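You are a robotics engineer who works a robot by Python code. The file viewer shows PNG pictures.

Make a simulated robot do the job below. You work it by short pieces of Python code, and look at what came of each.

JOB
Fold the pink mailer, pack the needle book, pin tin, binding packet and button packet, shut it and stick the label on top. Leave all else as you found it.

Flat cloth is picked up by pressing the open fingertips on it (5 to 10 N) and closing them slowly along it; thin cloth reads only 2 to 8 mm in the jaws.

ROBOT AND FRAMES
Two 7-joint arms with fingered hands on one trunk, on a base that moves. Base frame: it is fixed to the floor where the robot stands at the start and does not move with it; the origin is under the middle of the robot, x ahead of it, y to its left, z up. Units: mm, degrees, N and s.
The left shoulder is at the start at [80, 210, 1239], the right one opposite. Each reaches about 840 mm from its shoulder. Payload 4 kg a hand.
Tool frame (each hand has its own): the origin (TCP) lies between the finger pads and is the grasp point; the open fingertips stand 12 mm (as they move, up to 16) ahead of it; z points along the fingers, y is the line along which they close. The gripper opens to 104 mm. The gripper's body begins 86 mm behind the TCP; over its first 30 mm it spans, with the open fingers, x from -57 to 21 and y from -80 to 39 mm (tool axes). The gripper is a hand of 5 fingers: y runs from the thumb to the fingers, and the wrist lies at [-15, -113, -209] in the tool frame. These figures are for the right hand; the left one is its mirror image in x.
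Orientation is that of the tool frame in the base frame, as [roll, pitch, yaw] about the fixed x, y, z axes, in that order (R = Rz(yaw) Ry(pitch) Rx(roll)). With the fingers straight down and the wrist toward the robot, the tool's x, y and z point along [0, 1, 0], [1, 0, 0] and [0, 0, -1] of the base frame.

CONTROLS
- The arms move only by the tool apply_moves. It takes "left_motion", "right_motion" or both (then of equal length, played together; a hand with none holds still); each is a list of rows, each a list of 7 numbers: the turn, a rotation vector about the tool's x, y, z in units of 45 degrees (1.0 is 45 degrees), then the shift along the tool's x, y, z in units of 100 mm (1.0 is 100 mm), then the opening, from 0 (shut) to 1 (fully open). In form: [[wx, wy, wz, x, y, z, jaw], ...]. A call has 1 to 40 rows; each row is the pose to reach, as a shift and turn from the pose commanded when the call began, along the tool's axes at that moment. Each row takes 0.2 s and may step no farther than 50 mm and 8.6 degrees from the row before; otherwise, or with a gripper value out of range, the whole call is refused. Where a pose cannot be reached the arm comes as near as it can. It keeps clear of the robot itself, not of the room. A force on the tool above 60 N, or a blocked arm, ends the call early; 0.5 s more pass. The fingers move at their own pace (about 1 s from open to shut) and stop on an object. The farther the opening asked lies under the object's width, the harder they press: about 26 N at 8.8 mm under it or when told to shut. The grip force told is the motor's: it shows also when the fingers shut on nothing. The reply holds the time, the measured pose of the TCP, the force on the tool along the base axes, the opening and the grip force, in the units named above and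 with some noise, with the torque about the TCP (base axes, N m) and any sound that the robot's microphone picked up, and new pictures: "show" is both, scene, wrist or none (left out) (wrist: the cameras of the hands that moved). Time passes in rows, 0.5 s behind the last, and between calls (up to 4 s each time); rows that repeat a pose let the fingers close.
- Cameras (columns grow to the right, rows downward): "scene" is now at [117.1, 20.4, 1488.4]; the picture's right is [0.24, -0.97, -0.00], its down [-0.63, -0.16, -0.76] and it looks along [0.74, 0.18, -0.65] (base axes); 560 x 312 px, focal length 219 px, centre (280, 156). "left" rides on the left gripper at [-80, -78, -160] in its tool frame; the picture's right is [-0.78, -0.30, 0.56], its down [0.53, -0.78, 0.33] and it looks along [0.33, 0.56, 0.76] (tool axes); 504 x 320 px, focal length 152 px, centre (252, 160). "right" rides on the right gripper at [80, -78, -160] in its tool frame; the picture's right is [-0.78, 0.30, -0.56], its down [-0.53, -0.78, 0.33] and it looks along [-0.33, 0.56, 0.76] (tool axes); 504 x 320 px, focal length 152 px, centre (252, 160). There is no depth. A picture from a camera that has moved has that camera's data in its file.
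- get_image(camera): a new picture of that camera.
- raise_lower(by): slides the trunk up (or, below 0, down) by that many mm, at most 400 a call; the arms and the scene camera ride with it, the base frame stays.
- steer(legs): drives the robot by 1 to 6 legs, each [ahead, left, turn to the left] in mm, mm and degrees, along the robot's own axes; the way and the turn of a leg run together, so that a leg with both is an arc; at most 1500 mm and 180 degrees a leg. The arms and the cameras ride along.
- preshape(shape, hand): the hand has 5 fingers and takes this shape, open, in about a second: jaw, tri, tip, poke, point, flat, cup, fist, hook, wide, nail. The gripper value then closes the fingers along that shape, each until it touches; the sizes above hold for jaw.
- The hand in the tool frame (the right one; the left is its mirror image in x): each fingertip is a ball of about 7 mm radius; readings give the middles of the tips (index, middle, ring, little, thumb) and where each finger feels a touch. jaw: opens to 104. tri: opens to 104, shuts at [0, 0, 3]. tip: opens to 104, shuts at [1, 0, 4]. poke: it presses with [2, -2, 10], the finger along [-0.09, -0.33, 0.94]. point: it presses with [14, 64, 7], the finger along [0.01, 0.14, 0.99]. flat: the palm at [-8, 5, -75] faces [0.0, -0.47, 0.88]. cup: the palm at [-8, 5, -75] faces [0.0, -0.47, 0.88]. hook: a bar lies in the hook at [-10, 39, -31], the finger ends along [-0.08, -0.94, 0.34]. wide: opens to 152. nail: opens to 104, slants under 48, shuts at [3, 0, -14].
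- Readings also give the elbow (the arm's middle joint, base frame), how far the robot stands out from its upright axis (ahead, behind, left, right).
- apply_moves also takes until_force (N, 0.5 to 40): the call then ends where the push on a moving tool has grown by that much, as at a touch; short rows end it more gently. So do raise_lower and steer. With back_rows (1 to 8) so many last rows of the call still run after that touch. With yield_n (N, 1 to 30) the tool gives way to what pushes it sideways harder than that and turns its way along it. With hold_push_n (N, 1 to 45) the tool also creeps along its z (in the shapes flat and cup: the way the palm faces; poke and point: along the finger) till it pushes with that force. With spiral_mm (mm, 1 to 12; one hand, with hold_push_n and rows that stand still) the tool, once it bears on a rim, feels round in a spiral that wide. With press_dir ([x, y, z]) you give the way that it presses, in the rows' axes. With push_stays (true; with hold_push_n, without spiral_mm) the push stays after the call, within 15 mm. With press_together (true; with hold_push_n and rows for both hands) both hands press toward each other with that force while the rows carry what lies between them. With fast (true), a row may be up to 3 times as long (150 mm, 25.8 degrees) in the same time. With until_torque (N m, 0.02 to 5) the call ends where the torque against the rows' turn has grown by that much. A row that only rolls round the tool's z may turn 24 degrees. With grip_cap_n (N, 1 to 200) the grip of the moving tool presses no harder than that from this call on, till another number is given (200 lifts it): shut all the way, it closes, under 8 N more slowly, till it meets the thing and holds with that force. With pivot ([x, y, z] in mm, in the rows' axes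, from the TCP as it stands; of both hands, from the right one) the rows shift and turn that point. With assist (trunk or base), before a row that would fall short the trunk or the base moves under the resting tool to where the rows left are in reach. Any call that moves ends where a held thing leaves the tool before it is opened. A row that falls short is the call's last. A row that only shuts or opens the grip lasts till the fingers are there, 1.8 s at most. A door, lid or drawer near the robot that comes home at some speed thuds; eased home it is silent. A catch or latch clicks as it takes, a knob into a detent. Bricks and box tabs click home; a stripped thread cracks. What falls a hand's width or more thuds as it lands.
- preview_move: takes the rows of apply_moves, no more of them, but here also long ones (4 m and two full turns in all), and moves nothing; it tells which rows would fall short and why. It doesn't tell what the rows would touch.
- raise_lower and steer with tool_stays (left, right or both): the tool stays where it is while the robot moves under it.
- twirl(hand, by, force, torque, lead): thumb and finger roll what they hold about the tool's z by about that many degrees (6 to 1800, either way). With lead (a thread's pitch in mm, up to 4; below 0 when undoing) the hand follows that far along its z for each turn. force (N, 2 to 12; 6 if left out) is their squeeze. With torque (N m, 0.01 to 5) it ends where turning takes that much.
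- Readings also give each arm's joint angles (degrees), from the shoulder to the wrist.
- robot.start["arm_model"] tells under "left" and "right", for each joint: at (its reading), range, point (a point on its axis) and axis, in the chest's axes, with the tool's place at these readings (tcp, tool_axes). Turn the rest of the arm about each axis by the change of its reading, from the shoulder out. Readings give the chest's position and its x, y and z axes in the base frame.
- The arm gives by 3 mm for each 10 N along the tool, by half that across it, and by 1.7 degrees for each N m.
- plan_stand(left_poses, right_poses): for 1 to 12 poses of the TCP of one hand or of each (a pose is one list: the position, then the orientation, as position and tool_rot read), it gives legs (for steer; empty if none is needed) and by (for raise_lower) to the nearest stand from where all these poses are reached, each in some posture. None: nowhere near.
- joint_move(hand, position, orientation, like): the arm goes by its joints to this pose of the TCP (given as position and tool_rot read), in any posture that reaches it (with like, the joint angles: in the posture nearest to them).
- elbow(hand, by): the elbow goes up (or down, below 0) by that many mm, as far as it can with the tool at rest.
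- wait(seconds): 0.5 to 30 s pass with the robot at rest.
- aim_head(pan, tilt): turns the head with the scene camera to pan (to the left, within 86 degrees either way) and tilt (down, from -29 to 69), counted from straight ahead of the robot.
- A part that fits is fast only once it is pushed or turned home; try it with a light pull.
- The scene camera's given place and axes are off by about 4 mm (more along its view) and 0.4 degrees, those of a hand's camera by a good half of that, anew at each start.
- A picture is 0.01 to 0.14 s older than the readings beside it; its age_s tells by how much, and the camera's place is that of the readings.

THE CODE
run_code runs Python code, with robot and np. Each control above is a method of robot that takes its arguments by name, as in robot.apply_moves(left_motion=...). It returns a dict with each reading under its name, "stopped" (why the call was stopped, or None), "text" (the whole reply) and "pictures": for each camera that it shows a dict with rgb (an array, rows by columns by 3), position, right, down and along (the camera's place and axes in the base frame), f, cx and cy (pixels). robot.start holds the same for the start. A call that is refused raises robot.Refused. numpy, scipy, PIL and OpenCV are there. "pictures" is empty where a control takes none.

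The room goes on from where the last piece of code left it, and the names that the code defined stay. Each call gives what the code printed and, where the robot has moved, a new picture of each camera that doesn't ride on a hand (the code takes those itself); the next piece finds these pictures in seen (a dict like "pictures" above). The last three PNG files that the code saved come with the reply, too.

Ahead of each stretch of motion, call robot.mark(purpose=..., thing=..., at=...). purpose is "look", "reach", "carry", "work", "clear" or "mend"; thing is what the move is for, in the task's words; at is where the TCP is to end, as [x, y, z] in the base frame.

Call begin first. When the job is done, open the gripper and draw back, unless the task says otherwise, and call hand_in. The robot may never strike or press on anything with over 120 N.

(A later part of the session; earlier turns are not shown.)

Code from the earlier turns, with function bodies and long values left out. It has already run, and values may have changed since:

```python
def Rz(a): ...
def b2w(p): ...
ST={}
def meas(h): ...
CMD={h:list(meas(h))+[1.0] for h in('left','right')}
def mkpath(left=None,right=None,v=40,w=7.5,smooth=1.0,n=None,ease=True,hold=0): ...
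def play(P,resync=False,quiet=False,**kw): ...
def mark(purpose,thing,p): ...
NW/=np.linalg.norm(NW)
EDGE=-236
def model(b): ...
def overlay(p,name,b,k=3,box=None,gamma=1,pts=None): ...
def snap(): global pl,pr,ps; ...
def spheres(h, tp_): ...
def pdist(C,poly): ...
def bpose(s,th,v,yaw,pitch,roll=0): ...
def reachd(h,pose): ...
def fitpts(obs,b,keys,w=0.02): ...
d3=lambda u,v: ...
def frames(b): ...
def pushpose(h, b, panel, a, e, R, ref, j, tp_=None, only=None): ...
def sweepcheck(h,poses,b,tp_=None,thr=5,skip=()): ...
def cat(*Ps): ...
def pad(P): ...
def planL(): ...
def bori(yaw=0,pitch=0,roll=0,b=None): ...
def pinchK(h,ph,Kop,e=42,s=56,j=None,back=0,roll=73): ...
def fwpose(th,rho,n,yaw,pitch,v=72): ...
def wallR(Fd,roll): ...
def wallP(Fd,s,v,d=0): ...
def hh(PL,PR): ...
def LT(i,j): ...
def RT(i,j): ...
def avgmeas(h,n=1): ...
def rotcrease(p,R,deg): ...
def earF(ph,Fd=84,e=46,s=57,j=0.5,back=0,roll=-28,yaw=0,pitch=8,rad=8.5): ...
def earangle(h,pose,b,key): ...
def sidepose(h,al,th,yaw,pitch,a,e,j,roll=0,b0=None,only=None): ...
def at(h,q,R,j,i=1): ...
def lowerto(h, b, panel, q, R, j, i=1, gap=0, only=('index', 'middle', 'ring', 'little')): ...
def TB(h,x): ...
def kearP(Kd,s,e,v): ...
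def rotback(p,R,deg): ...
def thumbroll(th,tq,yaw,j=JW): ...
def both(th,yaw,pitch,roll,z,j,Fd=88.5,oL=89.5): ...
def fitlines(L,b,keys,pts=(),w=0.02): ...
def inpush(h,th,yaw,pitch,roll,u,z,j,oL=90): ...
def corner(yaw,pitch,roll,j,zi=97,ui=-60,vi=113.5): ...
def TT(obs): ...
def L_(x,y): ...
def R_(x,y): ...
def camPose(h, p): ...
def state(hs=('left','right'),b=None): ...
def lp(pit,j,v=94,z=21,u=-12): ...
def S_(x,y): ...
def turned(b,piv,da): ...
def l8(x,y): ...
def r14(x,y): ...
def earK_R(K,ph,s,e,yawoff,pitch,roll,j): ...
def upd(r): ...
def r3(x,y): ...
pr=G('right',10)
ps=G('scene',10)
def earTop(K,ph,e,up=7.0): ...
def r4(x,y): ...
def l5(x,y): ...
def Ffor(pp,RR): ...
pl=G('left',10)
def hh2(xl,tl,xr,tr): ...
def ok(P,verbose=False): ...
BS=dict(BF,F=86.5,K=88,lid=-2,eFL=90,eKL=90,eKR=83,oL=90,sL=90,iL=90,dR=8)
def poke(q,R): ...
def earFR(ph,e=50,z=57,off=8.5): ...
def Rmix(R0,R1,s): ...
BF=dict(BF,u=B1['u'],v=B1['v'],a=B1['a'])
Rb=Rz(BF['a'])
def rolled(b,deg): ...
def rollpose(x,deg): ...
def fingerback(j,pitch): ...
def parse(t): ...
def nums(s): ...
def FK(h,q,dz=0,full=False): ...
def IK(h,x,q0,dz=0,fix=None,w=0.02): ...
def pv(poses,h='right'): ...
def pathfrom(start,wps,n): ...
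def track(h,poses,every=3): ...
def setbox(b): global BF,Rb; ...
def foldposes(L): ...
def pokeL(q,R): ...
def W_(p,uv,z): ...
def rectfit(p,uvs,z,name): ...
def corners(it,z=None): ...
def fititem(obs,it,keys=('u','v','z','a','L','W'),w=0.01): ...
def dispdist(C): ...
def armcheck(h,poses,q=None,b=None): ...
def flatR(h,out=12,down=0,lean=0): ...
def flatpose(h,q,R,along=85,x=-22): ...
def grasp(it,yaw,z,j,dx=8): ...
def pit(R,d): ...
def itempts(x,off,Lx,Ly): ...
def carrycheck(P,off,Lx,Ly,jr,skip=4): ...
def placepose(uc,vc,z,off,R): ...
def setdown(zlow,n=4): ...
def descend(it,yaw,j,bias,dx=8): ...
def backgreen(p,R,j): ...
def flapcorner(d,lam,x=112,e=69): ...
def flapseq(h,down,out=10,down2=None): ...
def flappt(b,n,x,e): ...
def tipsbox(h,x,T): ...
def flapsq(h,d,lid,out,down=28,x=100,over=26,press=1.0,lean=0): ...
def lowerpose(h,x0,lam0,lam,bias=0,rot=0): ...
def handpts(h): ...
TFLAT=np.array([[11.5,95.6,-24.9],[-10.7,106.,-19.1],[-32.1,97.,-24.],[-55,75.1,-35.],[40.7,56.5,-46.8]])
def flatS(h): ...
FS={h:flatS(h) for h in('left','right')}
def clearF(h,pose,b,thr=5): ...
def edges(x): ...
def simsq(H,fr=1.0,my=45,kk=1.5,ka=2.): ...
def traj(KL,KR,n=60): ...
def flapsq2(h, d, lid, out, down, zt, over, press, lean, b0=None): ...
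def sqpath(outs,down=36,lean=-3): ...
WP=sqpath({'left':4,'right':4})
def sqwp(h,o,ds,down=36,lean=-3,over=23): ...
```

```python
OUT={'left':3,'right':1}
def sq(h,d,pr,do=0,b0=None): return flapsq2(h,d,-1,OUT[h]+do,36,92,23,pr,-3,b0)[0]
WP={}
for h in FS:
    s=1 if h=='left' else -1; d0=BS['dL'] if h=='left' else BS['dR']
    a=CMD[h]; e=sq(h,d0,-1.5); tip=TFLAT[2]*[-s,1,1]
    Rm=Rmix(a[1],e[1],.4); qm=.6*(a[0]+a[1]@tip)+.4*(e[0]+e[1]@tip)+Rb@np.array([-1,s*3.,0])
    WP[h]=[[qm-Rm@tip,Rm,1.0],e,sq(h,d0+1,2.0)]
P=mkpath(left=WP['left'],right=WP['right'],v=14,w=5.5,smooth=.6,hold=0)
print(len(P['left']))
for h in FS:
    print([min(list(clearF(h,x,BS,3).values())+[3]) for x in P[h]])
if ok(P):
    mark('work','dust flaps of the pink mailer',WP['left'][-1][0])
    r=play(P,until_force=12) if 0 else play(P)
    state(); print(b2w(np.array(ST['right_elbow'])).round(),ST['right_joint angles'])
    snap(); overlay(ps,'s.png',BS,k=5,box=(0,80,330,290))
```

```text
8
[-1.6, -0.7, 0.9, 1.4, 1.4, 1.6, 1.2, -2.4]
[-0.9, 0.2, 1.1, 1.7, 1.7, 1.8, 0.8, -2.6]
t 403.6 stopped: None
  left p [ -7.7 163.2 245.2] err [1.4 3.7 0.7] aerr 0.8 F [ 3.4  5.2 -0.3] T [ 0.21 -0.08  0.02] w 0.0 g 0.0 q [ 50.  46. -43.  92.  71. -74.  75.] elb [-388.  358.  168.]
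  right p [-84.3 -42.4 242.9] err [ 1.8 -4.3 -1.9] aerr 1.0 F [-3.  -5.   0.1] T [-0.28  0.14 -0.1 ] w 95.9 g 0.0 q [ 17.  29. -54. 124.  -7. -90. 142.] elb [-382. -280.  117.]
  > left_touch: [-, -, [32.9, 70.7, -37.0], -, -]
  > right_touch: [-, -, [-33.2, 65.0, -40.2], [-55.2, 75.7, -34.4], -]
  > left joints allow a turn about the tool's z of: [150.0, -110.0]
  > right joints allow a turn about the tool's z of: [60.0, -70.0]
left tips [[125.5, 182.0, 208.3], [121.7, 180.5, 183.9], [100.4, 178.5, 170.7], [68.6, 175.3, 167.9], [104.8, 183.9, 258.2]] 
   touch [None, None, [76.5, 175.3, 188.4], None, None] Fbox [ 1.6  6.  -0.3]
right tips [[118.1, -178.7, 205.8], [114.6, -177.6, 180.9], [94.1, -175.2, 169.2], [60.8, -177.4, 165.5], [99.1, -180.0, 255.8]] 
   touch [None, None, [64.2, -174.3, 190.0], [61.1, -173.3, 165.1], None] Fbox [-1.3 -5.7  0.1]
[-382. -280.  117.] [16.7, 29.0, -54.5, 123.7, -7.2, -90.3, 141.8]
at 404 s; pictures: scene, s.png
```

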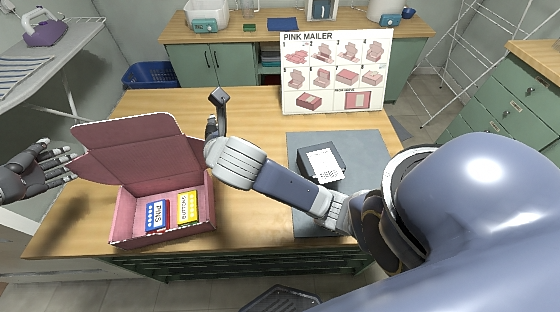

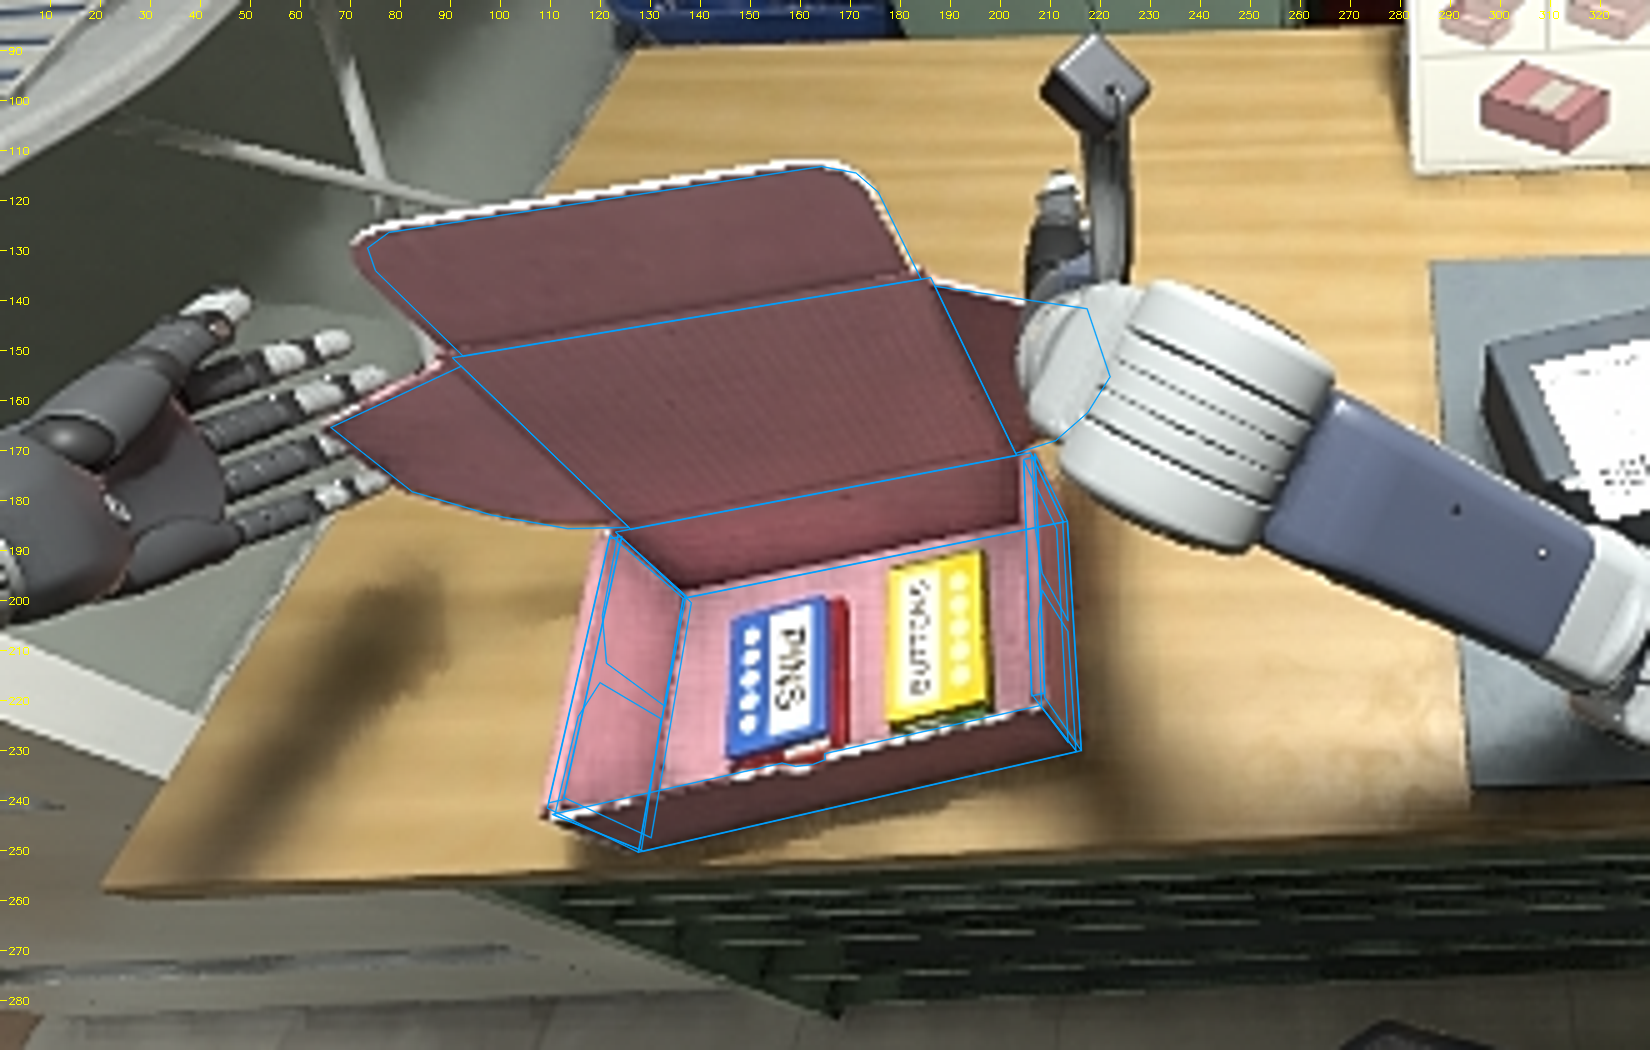

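```python
WP={'left':[sq('left',d,pr) for d,pr in((9,2.3),(17,2.5),(25,2.3),(33,2),(42,2),(50,2))],
    'right':[sq('right',d,pr) for d,pr in((12,2.3),(17,2.5),(24,2.3),(32,2),(41,2),(49,2))]}
P={h:[] for h in WP}
for h in WP:
    prev=CMD[h]
    for x in WP[h]:
        P[h]+=[[(prev[0]+x[0])/2,x[1],1.0],x]; prev=x
if ok(P):
    mark('work','dust flaps of the pink mailer',WP['left'][-1][0])
    r=play(P); state(); print(b2w(np.array(ST['right_elbow'])).round(),ST['right_joint angles'])
    snap(); b=dict(BS,dL=48,dR=50); overlay(ps,'s.png',b,k=5,box=(0,80,330,290)); overlay(pl,'l.png',b,k=4,box=(130,90,450,300),gamma=.7); overlay(pr,'r.png',b,k=4,box=(60,90,380,300),gamma=.7)
```

```text
t 406.5 stopped: None
  left p [-63.1 153.  245.3] err [ 0.4  1.5 -1. ] aerr 0.8 F [ 0.   1.3 -0.9] T [0.08 0.02 0.02] w 0.0 g 0.0 q [ 56.  39. -44. 105.  69. -79.  78.] elb [-423.  344.  141.]
  right p [-117.1   -5.3  245.2] err [-0.4 -1.1 -1. ] aerr 0.6 F [-0.8 -2.   0. ] T [-0.09  0.03 -0.04] w 95.9 g 0.1 q [  8.  29. -57. 125. -14. -96. 148.] elb [-373. -261.  121.]
  > left_touch: [-, -, [33.8, 75.6, -36.0], -, -]
  > right_touch: [-, -, [-34.4, 92.3, -18.3], -, -]
  > left joints allow a turn about the tool's z of: [170.0, -140.0]
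  > right joints allow a turn about the tool's z of: [60.0, -210.0]
left tips [[75.8, 154.9, 207.7], [72.0, 153.3, 183.4], [50.5, 147.0, 171.3], [17.2, 146.5, 167.7], [55.2, 157.1, 257.7]] 
   touch [None, None, [30.0, 149.6, 184.4], None, None] Fbox [-0.4  1.3 -0.9]
right tips [[76.1, -152.9, 207.8], [72.7, -151.7, 182.9], [52.0, -148.1, 171.2], [18.3, -148.8, 167.7], [57.2, -154.6, 257.8]] 
   touch [None, None, [49.6, -143.0, 170.9], None, None] Fbox [-0.1 -2.2  0. ]
[-373. -261.  121.] [8.0, 29.3, -56.8, 124.8, -13.9, -95.8, 147.7]
at 407 s; pictures: scene, s.png, l.png, r.png
```

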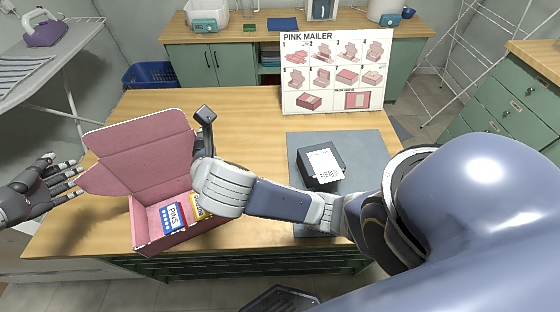

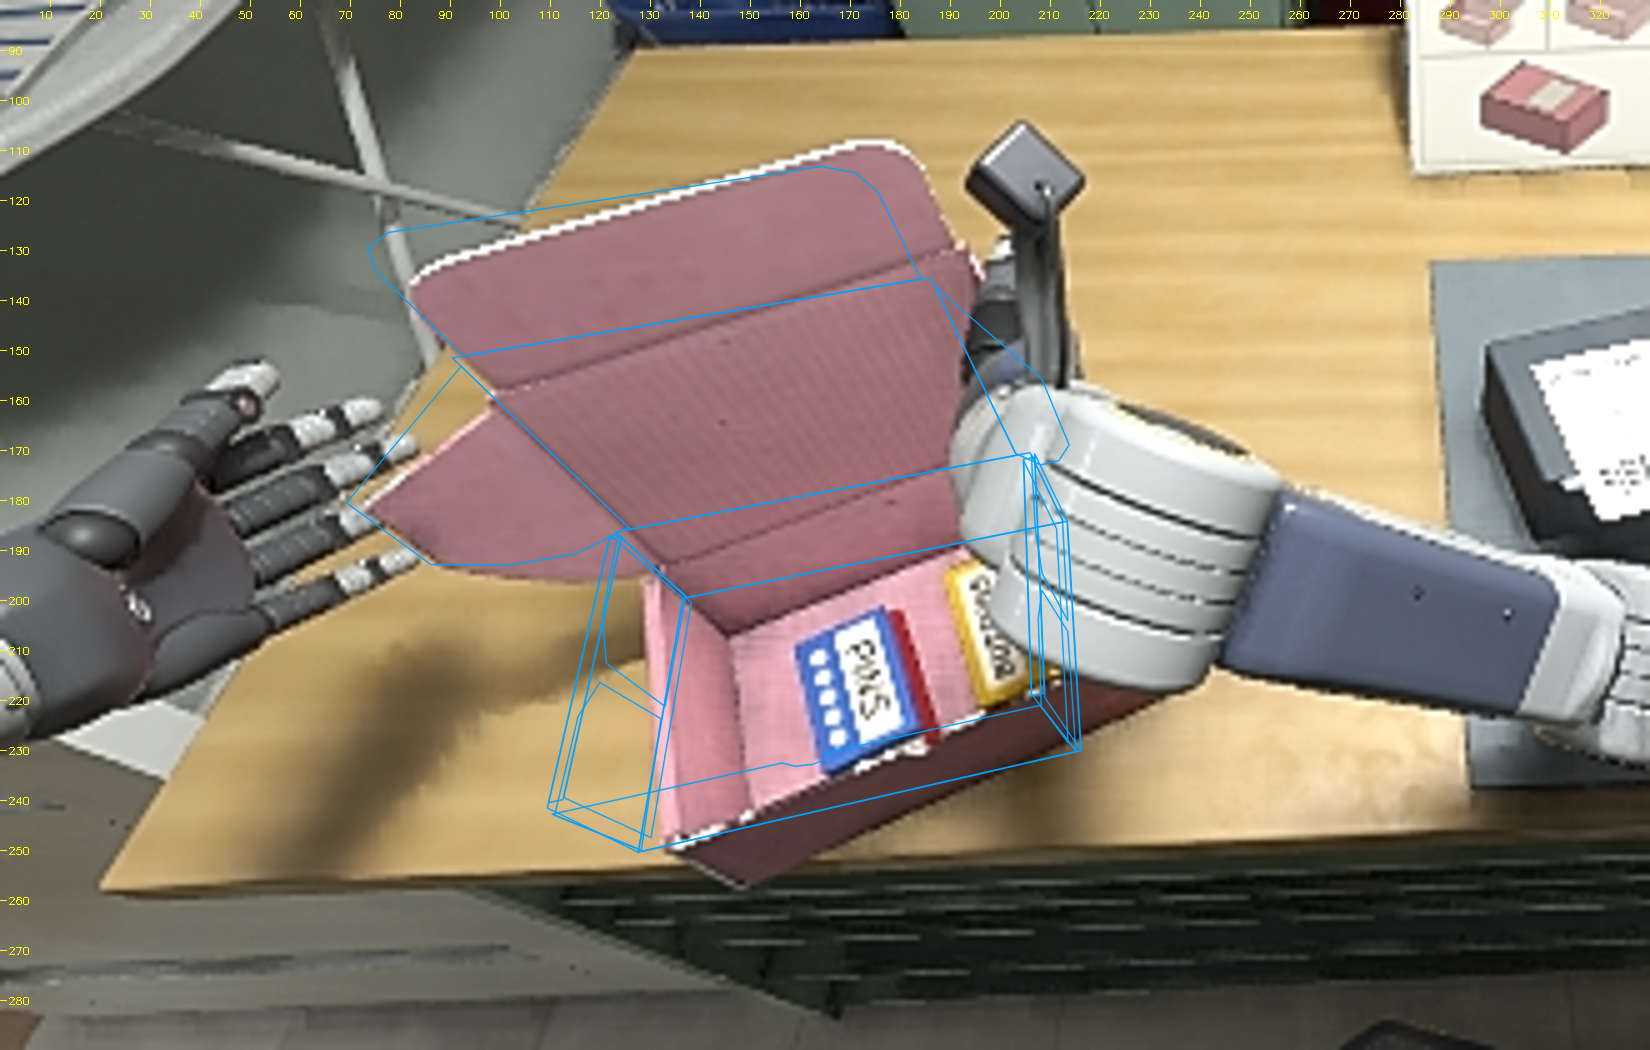

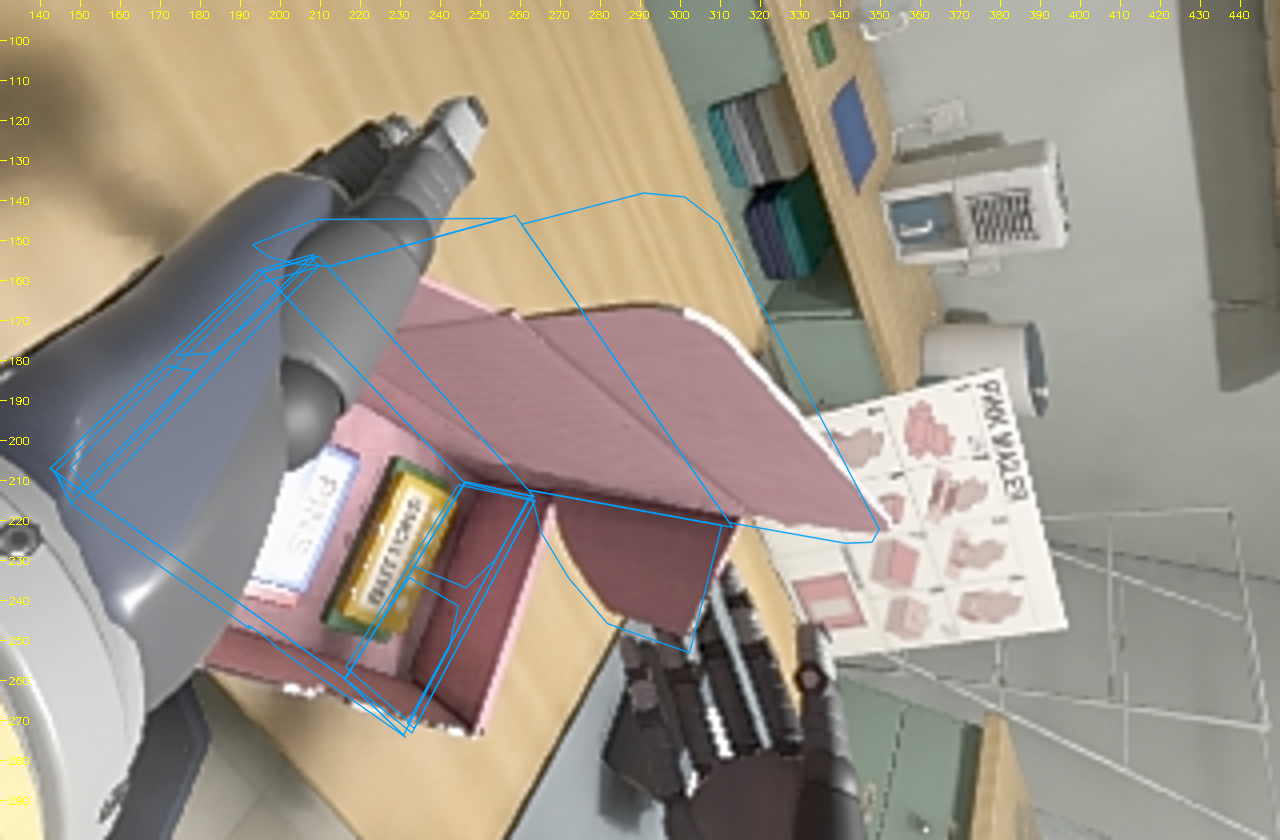

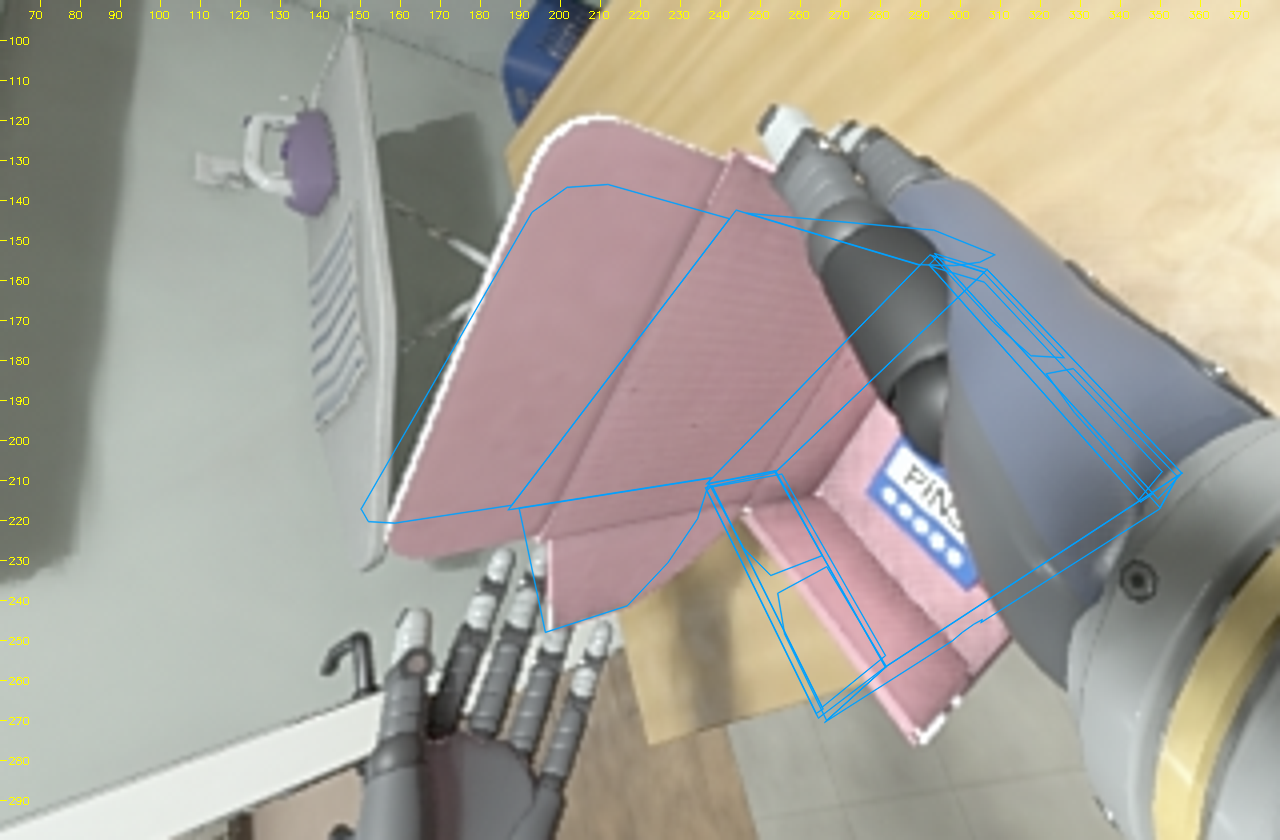

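```python
obs=[(ps,'lid',2,(99.4,159.4)),(ps,'lid',1,(191,129.4)),(ps,'lid',3,(133,193)),(ps,'dL',2,(72.6,182.4)),(ps,'front',2,(133.4,249.6)),(ps,'bottom',3,(149.4,257.6)),
(pl,'lid',2,(258.75,168.75)),(pl,'lid',1,(314.5,220)),(pl,'lid',0,(268,215.75)),(pl,'front',8,(250,273.75)),(pl,'dR',2,(305,250)),
(pr,'lid',1,(243.25,128)),(pr,'lid',2,(195.75,224.5)),(pr,'dL',2,(198,247.5)),(pr,'front',2,(290,275.5)),(pr,'lid',3,(248,217))]
b1=fitpts(obs,dict(BS,dL=10,dR=75,a=-6),['u','v','a','lid','dL','dR'])
print(b1)
overlay(ps,'s.png',b1,k=5,box=(0,80,330,290)); overlay(pl,'l.png',b1,k=4,box=(130,90,450,300),gamma=.7); overlay(pr,'r.png',b1,k=4,box=(60,90,380,300),gamma=.7)
state(b=dict(BF,u=b1['u'],v=b1['v'],a=b1['a']))
print(model(b1)['bottom'][:,:2]@NW[:2]-EDGE)
```

```text
{'u': -122.5, 'v': 44.8, 'a': -5.8, 'lid': -2.1, 'dL': 8.2, 'dR': 75.2} res [-1.8  0.2  2.3  0.   0.2  0.8 -1.3 -0.9  0.9 -0.  -0.5 -0.8 -1.5 -1.4  3.7 -0.7 -0.3 -3.8 -1.3  0.8  0.   0.7  2.  -0.9 -0.1  0.2  0.   0.7  1.3 -0.7  0.2
 -2.3]
{'u': -122.45889426035926, 'v': 44.84744190136294, 'a': -5.756562557582211, 'z': 1.5, 'rx': 0, 'ry': 0, 'F': 87.5, 'K': 89, 'lid': -2.0540087379572465, 'tuck': 0.0, 'eFL': 90, 'eFR': 90, 'eKL': 90, 'eKR': 90, 'dL': 8.157649321897066, 'dR': 75.20648610319157, 'oL': 90, 'oR': 90, 'sL': 90, 'sR': 90, 'iL': 90, 'iR': 90}
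left tips [[122.6, 170.6, 207.7], [118.5, 169.9, 183.4], [96.2, 168.4, 171.3], [63.6, 175.2, 167.7], [103.0, 177.2, 257.7]] 
   touch [None, None, [76.7, 175.4, 184.4], None, None] Fbox [-0.1  1.3 -0.9]
right tips [[56.2, -130.0, 207.8], [53.1, -128.0, 182.9], [33.7, -120.0, 171.2], [0.6, -113.4, 167.7], [37.4, -127.5, 257.8]] 
   touch [None, None, [32.5, -114.5, 170.9], None, None] Fbox [-0.6 -2.1  0. ]
[ 82.67936655 223.3969066  131.53572107  -9.18181899]
at 407 s; pictures: s.png, l.png, r.png
```

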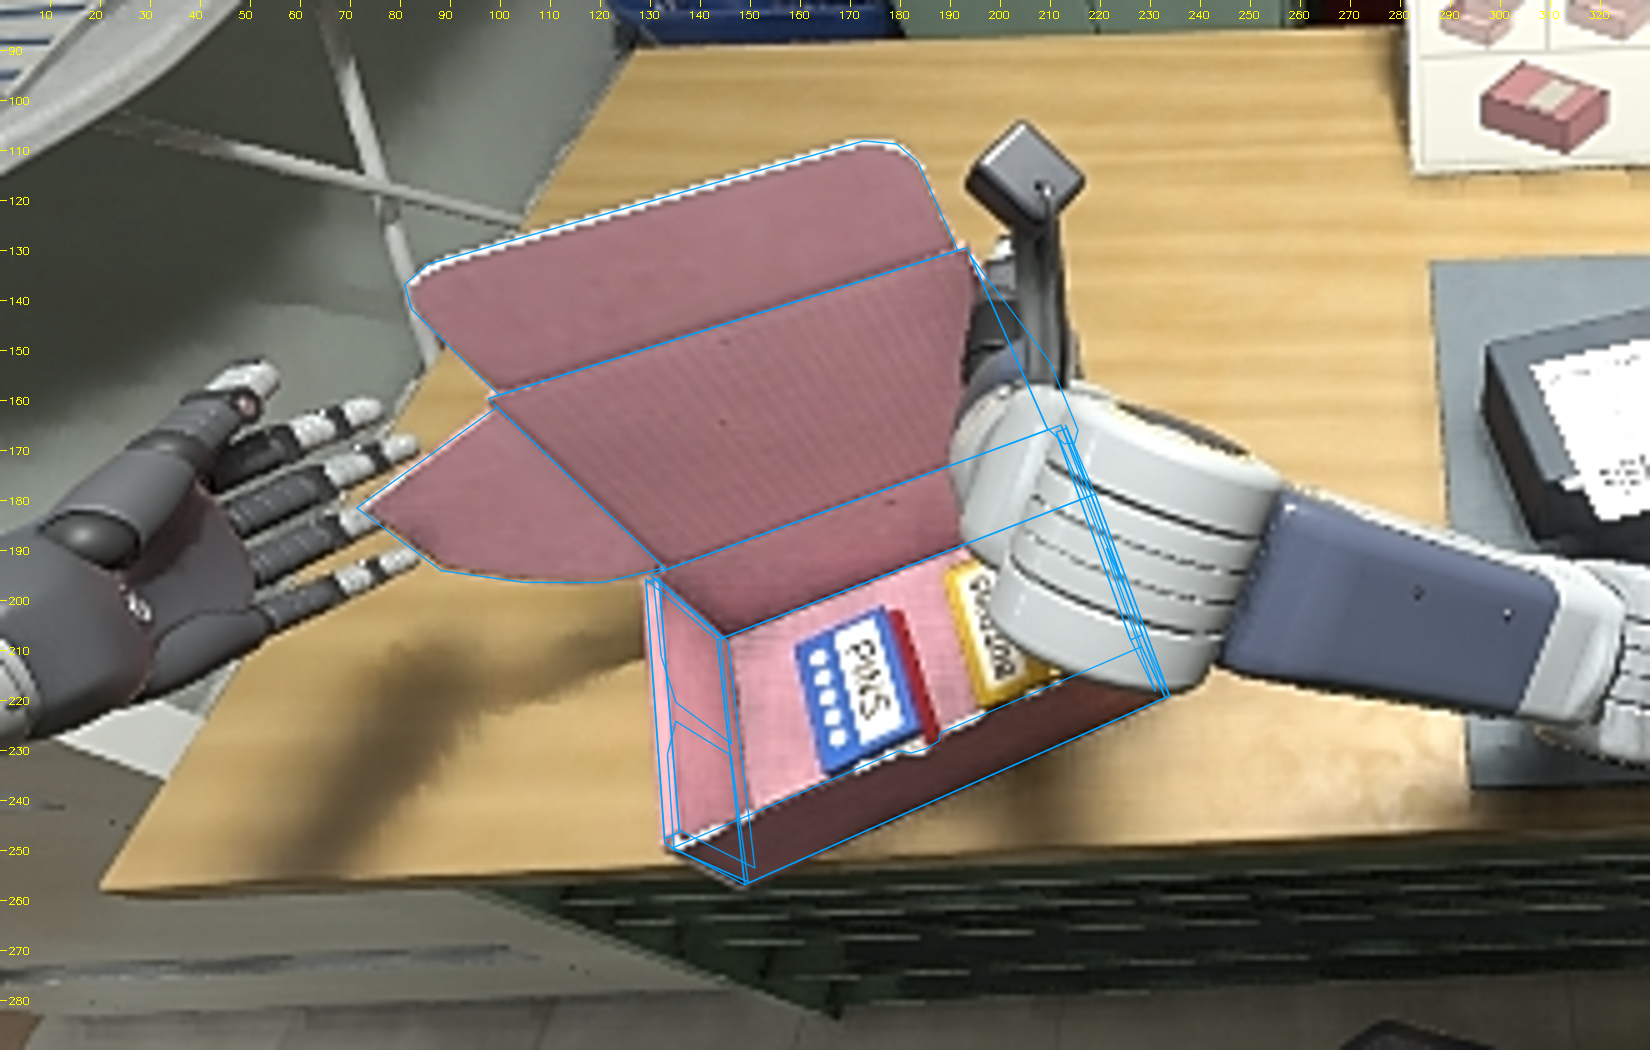

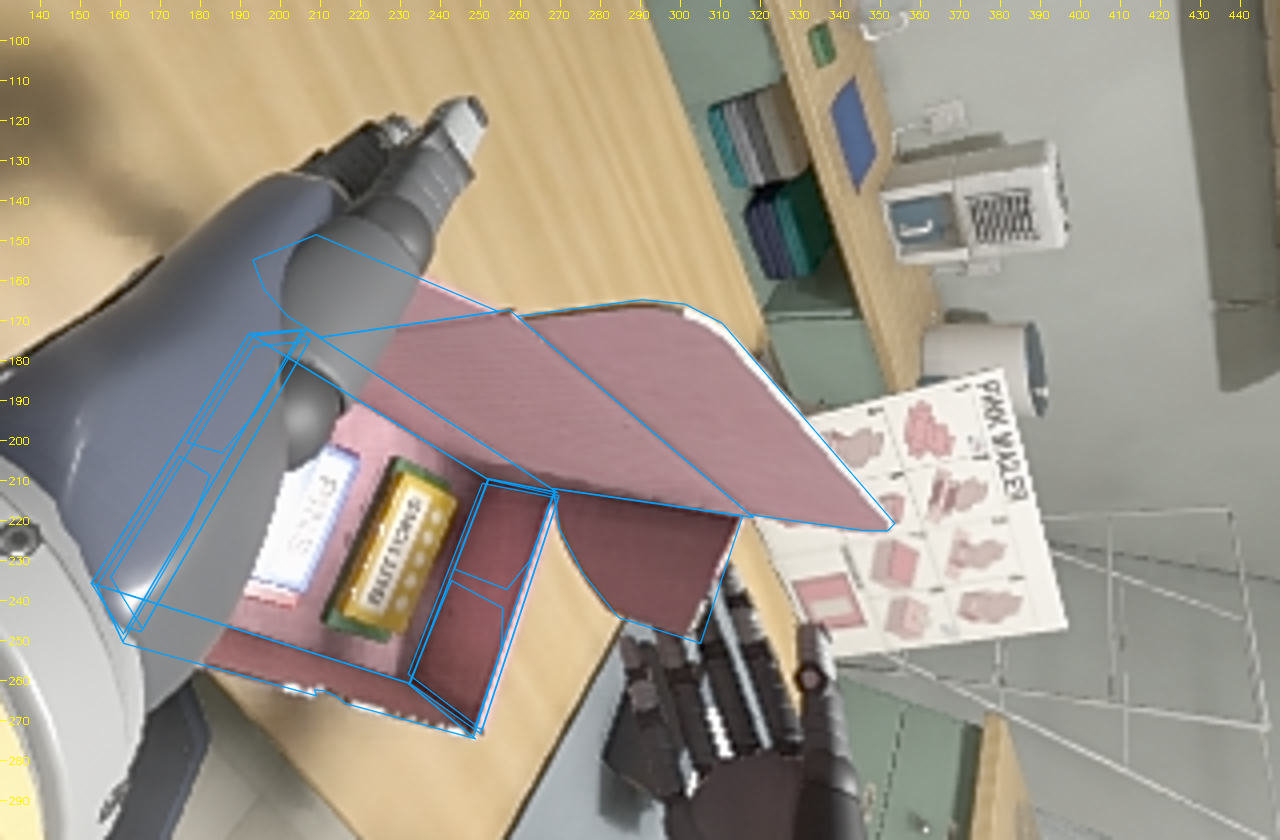

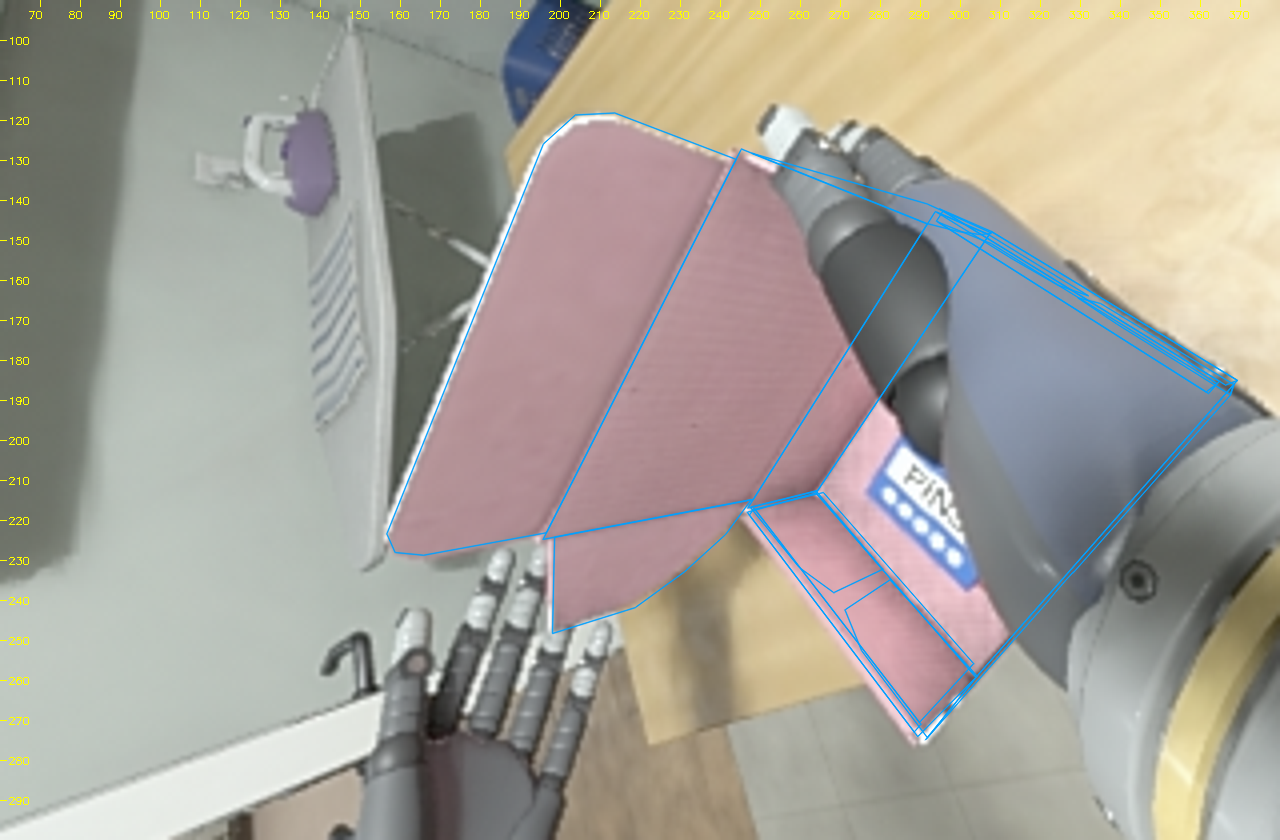

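```python
BS.update(lid=-2,dL=7.5,dR=79); b1['v']+=0.5; setbox(b1)
def sq(h,d,pr,out,zt=92,over=22,lean=-3,lid=-2): return flapsq2(h,d,lid,out,36,zt,over,pr,lean)[0]
for h,d,o in(('left',7.5,-9.5),('right',79,13.5)):
    x=sq(h,d,0,o); print(h,'cmd-model',(Rb.T@(CMD[h][0]-x[0])).round(1),'meas-model',(Rb.T@(meas(h)[0]-x[0])).round(1),np.degrees(np.arccos((np.trace(x[1].T@CMD[h][1])-1)/2)).round(1),clearF(h,list(meas(h))+[1],BS,4))
for d,o in((82,8),(86,2),(89,-2),(92,-2)):
    x,b,c=flapsq2('right',d,-2,o,36,92,22,0,-3); print(d,o,c,tipsbox('right',x,TFLAT).round(0).tolist(),clearF('right',x,b,3))
print(ST['left_fingertips'],ST['right_fingertips'])
```

```text
code263:4: RuntimeWarning: invalid value encountered in arccos
  x=sq(h,d,0,o); print(h,'cmd-model',(Rb.T@(CMD[h][0]-x[0])).round(1),'meas-model',(Rb.T@(meas(h)[0]-x[0])).round(1),np.degrees(np.arccos((np.trace(x[1].T@CMD[h][1])-1)/2)).round(1),clearF(h,list(meas(h))+[1],BS,4))
left cmd-model [ 2.2 -1.2  1.4] meas-model [2.5 0.3 0.5] nan {'ring>dL': 1.4, 'littletip>dL': 1.2}
right cmd-model [-3.   2.5 -1.7] meas-model [-3.3  1.4 -2.7] nan {'ring>dR': -1.4, 'ringtip>dR': -1.5}
82 8 ringtip [[60.0, -127.0, 210.0], [56.0, -125.0, 185.0], [36.0, -121.0, 174.0], [3.0, -115.0, 170.0], [40.0, -127.0, 260.0]] {'ring>dR': 1.2, 'ringtip>dR': -0.0, 'littletip>dR': 3.0}
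86 2 ringtip [[60.0, -121.0, 210.0], [57.0, -120.0, 185.0], [36.0, -118.0, 174.0], [3.0, -115.0, 170.0], [41.0, -123.0, 260.0]] {'ring>dR': 2.4, 'ringtip>dR': -0.0}
89 -2 ringtip [[60.0, -117.0, 210.0], [57.0, -116.0, 185.0], [36.0, -115.0, 174.0], [3.0, -115.0, 170.0], [41.0, -120.0, 260.0]] {'indextip>dR': 1.9, 'middletip>dR': 0.6, 'ringtip>dR': -0.1}
92 -2 middletip [[60.0, -115.0, 210.0], [57.0, -114.0, 185.0], [36.0, -113.0, 174.0], [3.0, -113.0, 170.0], [41.0, -118.0, 260.0]] {'indextip>dR': 1.1, 'middletip>dR': -0.1, 'ringtip>dR': 0.3}
[[-12.1, 96.6, -24.7], [10.0, 106.2, -19.4], [32.8, 95.1, -21.2], [55.0, 74.4, -35.4], [-40.9, 57.2, -48.0]] [[11.5, 95.6, -24.9], [-10.7, 106.0, -19.1], [-32.5, 96.3, -21.8], [-55.1, 75.2, -35.7], [40.7, 56.5, -46.8]]
at 407 s; pictures: none, as the robot has not moved
```

```python
def sqz(h,d,pr,out,z=171,over=22,lean=-3,lid=-2,sh=(0,0,0)):
    x=sq(h,d,pr,out,z-79,over,lean,lid); x[0]=x[0]+[0,0,z-tipsbox(h,x,TFLAT)[2,2]]+Rb@np.array(sh,float); return x
def rows2(WP,k=2):
    P={h:[] for h in WP}
    for h in WP:
        prev=CMD[h]
        for x in WP[h]:
            P[h]+=[[prev[0]+(x[0]-prev[0])*(i+1)/k,Rmix(prev[1],x[1],(i+1)/k),x[2]] for i in range(k)]; prev=x
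    return P
WP={'left':[sqz('left',d,pr,o,z,23) for d,pr,o,z in((8,2.5,-6,171),(13,3,-3,170),(21,3,-2,170),(30,2.5,-2,170.5),(40,2.5,-2,171))],
    'right':[sqz('right',d,pr,o,172,ov) for d,pr,o,ov in((85,2.5,4,20),(89,2.5,-5,21),(89,2.5,-5,21),(89,2.5,-5,21),(89,2.5,-5,21))]}
P=rows2(WP)
for h in WP: print([tipsbox(h,x,TFLAT)[2].round(1).tolist() for x in [CMD[h]]+WP[h]])
if ok(P):
    mark('work','dust flaps of the pink mailer',WP['left'][-1][0])
    r=play(P); state(); print(b2w(np.array(ST['right_elbow'])).round(),ST['right_joint angles'])
    snap(); b=dict(BS,dL=40,dR=90); overlay(ps,'s.png',b,k=5,box=(0,80,330,290)); overlay(pl,'l.png',b,k=4,box=(130,90,450,300),gamma=.7); overlay(pr,'r.png',b,k=4,box=(60,90,380,300),gamma=.7)
```

```text
[[97.5, 169.2, 172.3], [95.6, 168.6, 171.0], [89.9, 168.2, 170.0], [80.8, 165.8, 170.0], [71.1, 161.7, 170.5], [61.2, 154.8, 171.0]]
[[33.7, -121.1, 172.2], [33.9, -116.3, 172.0], [35.4, -113.2, 172.0], [35.4, -113.2, 172.0], [35.4, -113.2, 172.0], [35.4, -113.2, 172.0]]
t 409.2 stopped: None
  left p [-93.4 137.4 245.6] err [0.3 3.4 0.6] aerr 0.5 F [ 0.3  4.5 -0.2] T [ 0.27 -0.03  0.1 ] w 0.0 g 0.1 q [ 60.  31. -48. 118.  57. -80.  88.] elb [-451.  323.  124.]
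  right p [-135.8   -7.   245.1] err [ 1.2 -1.6 -0.9] aerr 0.7 F [ 0.1 -3.3 -0.2] T [-0.18  0.04 -0.27] w 0.0 g 0.0 q [ 24.  23. -56. 130.   8. -84. 126.] elb [-415. -285.  103.]
  > left_touch: [-, -, [34.7, 75.1, -39.8], -, -]
  > right_touch: [[13.2, 95.3, -19.8], [-9.6, 105.9, -14.7], -, -, -]
  > left joints allow a turn about the tool's z of: [230.0, -140.0]
  > right joints allow a turn about the tool's z of: [70.0, -60.0]
left tips [[86.2, 160.7, 208.1], [82.1, 159.6, 183.8], [60.4, 159.6, 169.6], [26.9, 157.9, 168.3], [66.0, 164.6, 258.2]] 
   touch [None, None, [37.6, 162.9, 185.4], None, None] Fbox [-0.2  4.5 -0.2]
right tips [[62.3, -117.6, 207.4], [57.9, -116.8, 182.7], [35.5, -114.8, 171.1], [2.5, -117.1, 167.4], [41.5, -119.7, 257.6]] 
   touch [[62.9, -111.2, 207.9], [59.0, -110.9, 182.6], None, None, None] Fbox [ 0.4 -3.3 -0.2]
[-415. -285.  103.] [24.3, 23.1, -56.3, 130.0, 8.2, -83.6, 125.9]
at 410 s; pictures: scene, s.png, l.png, r.png
```

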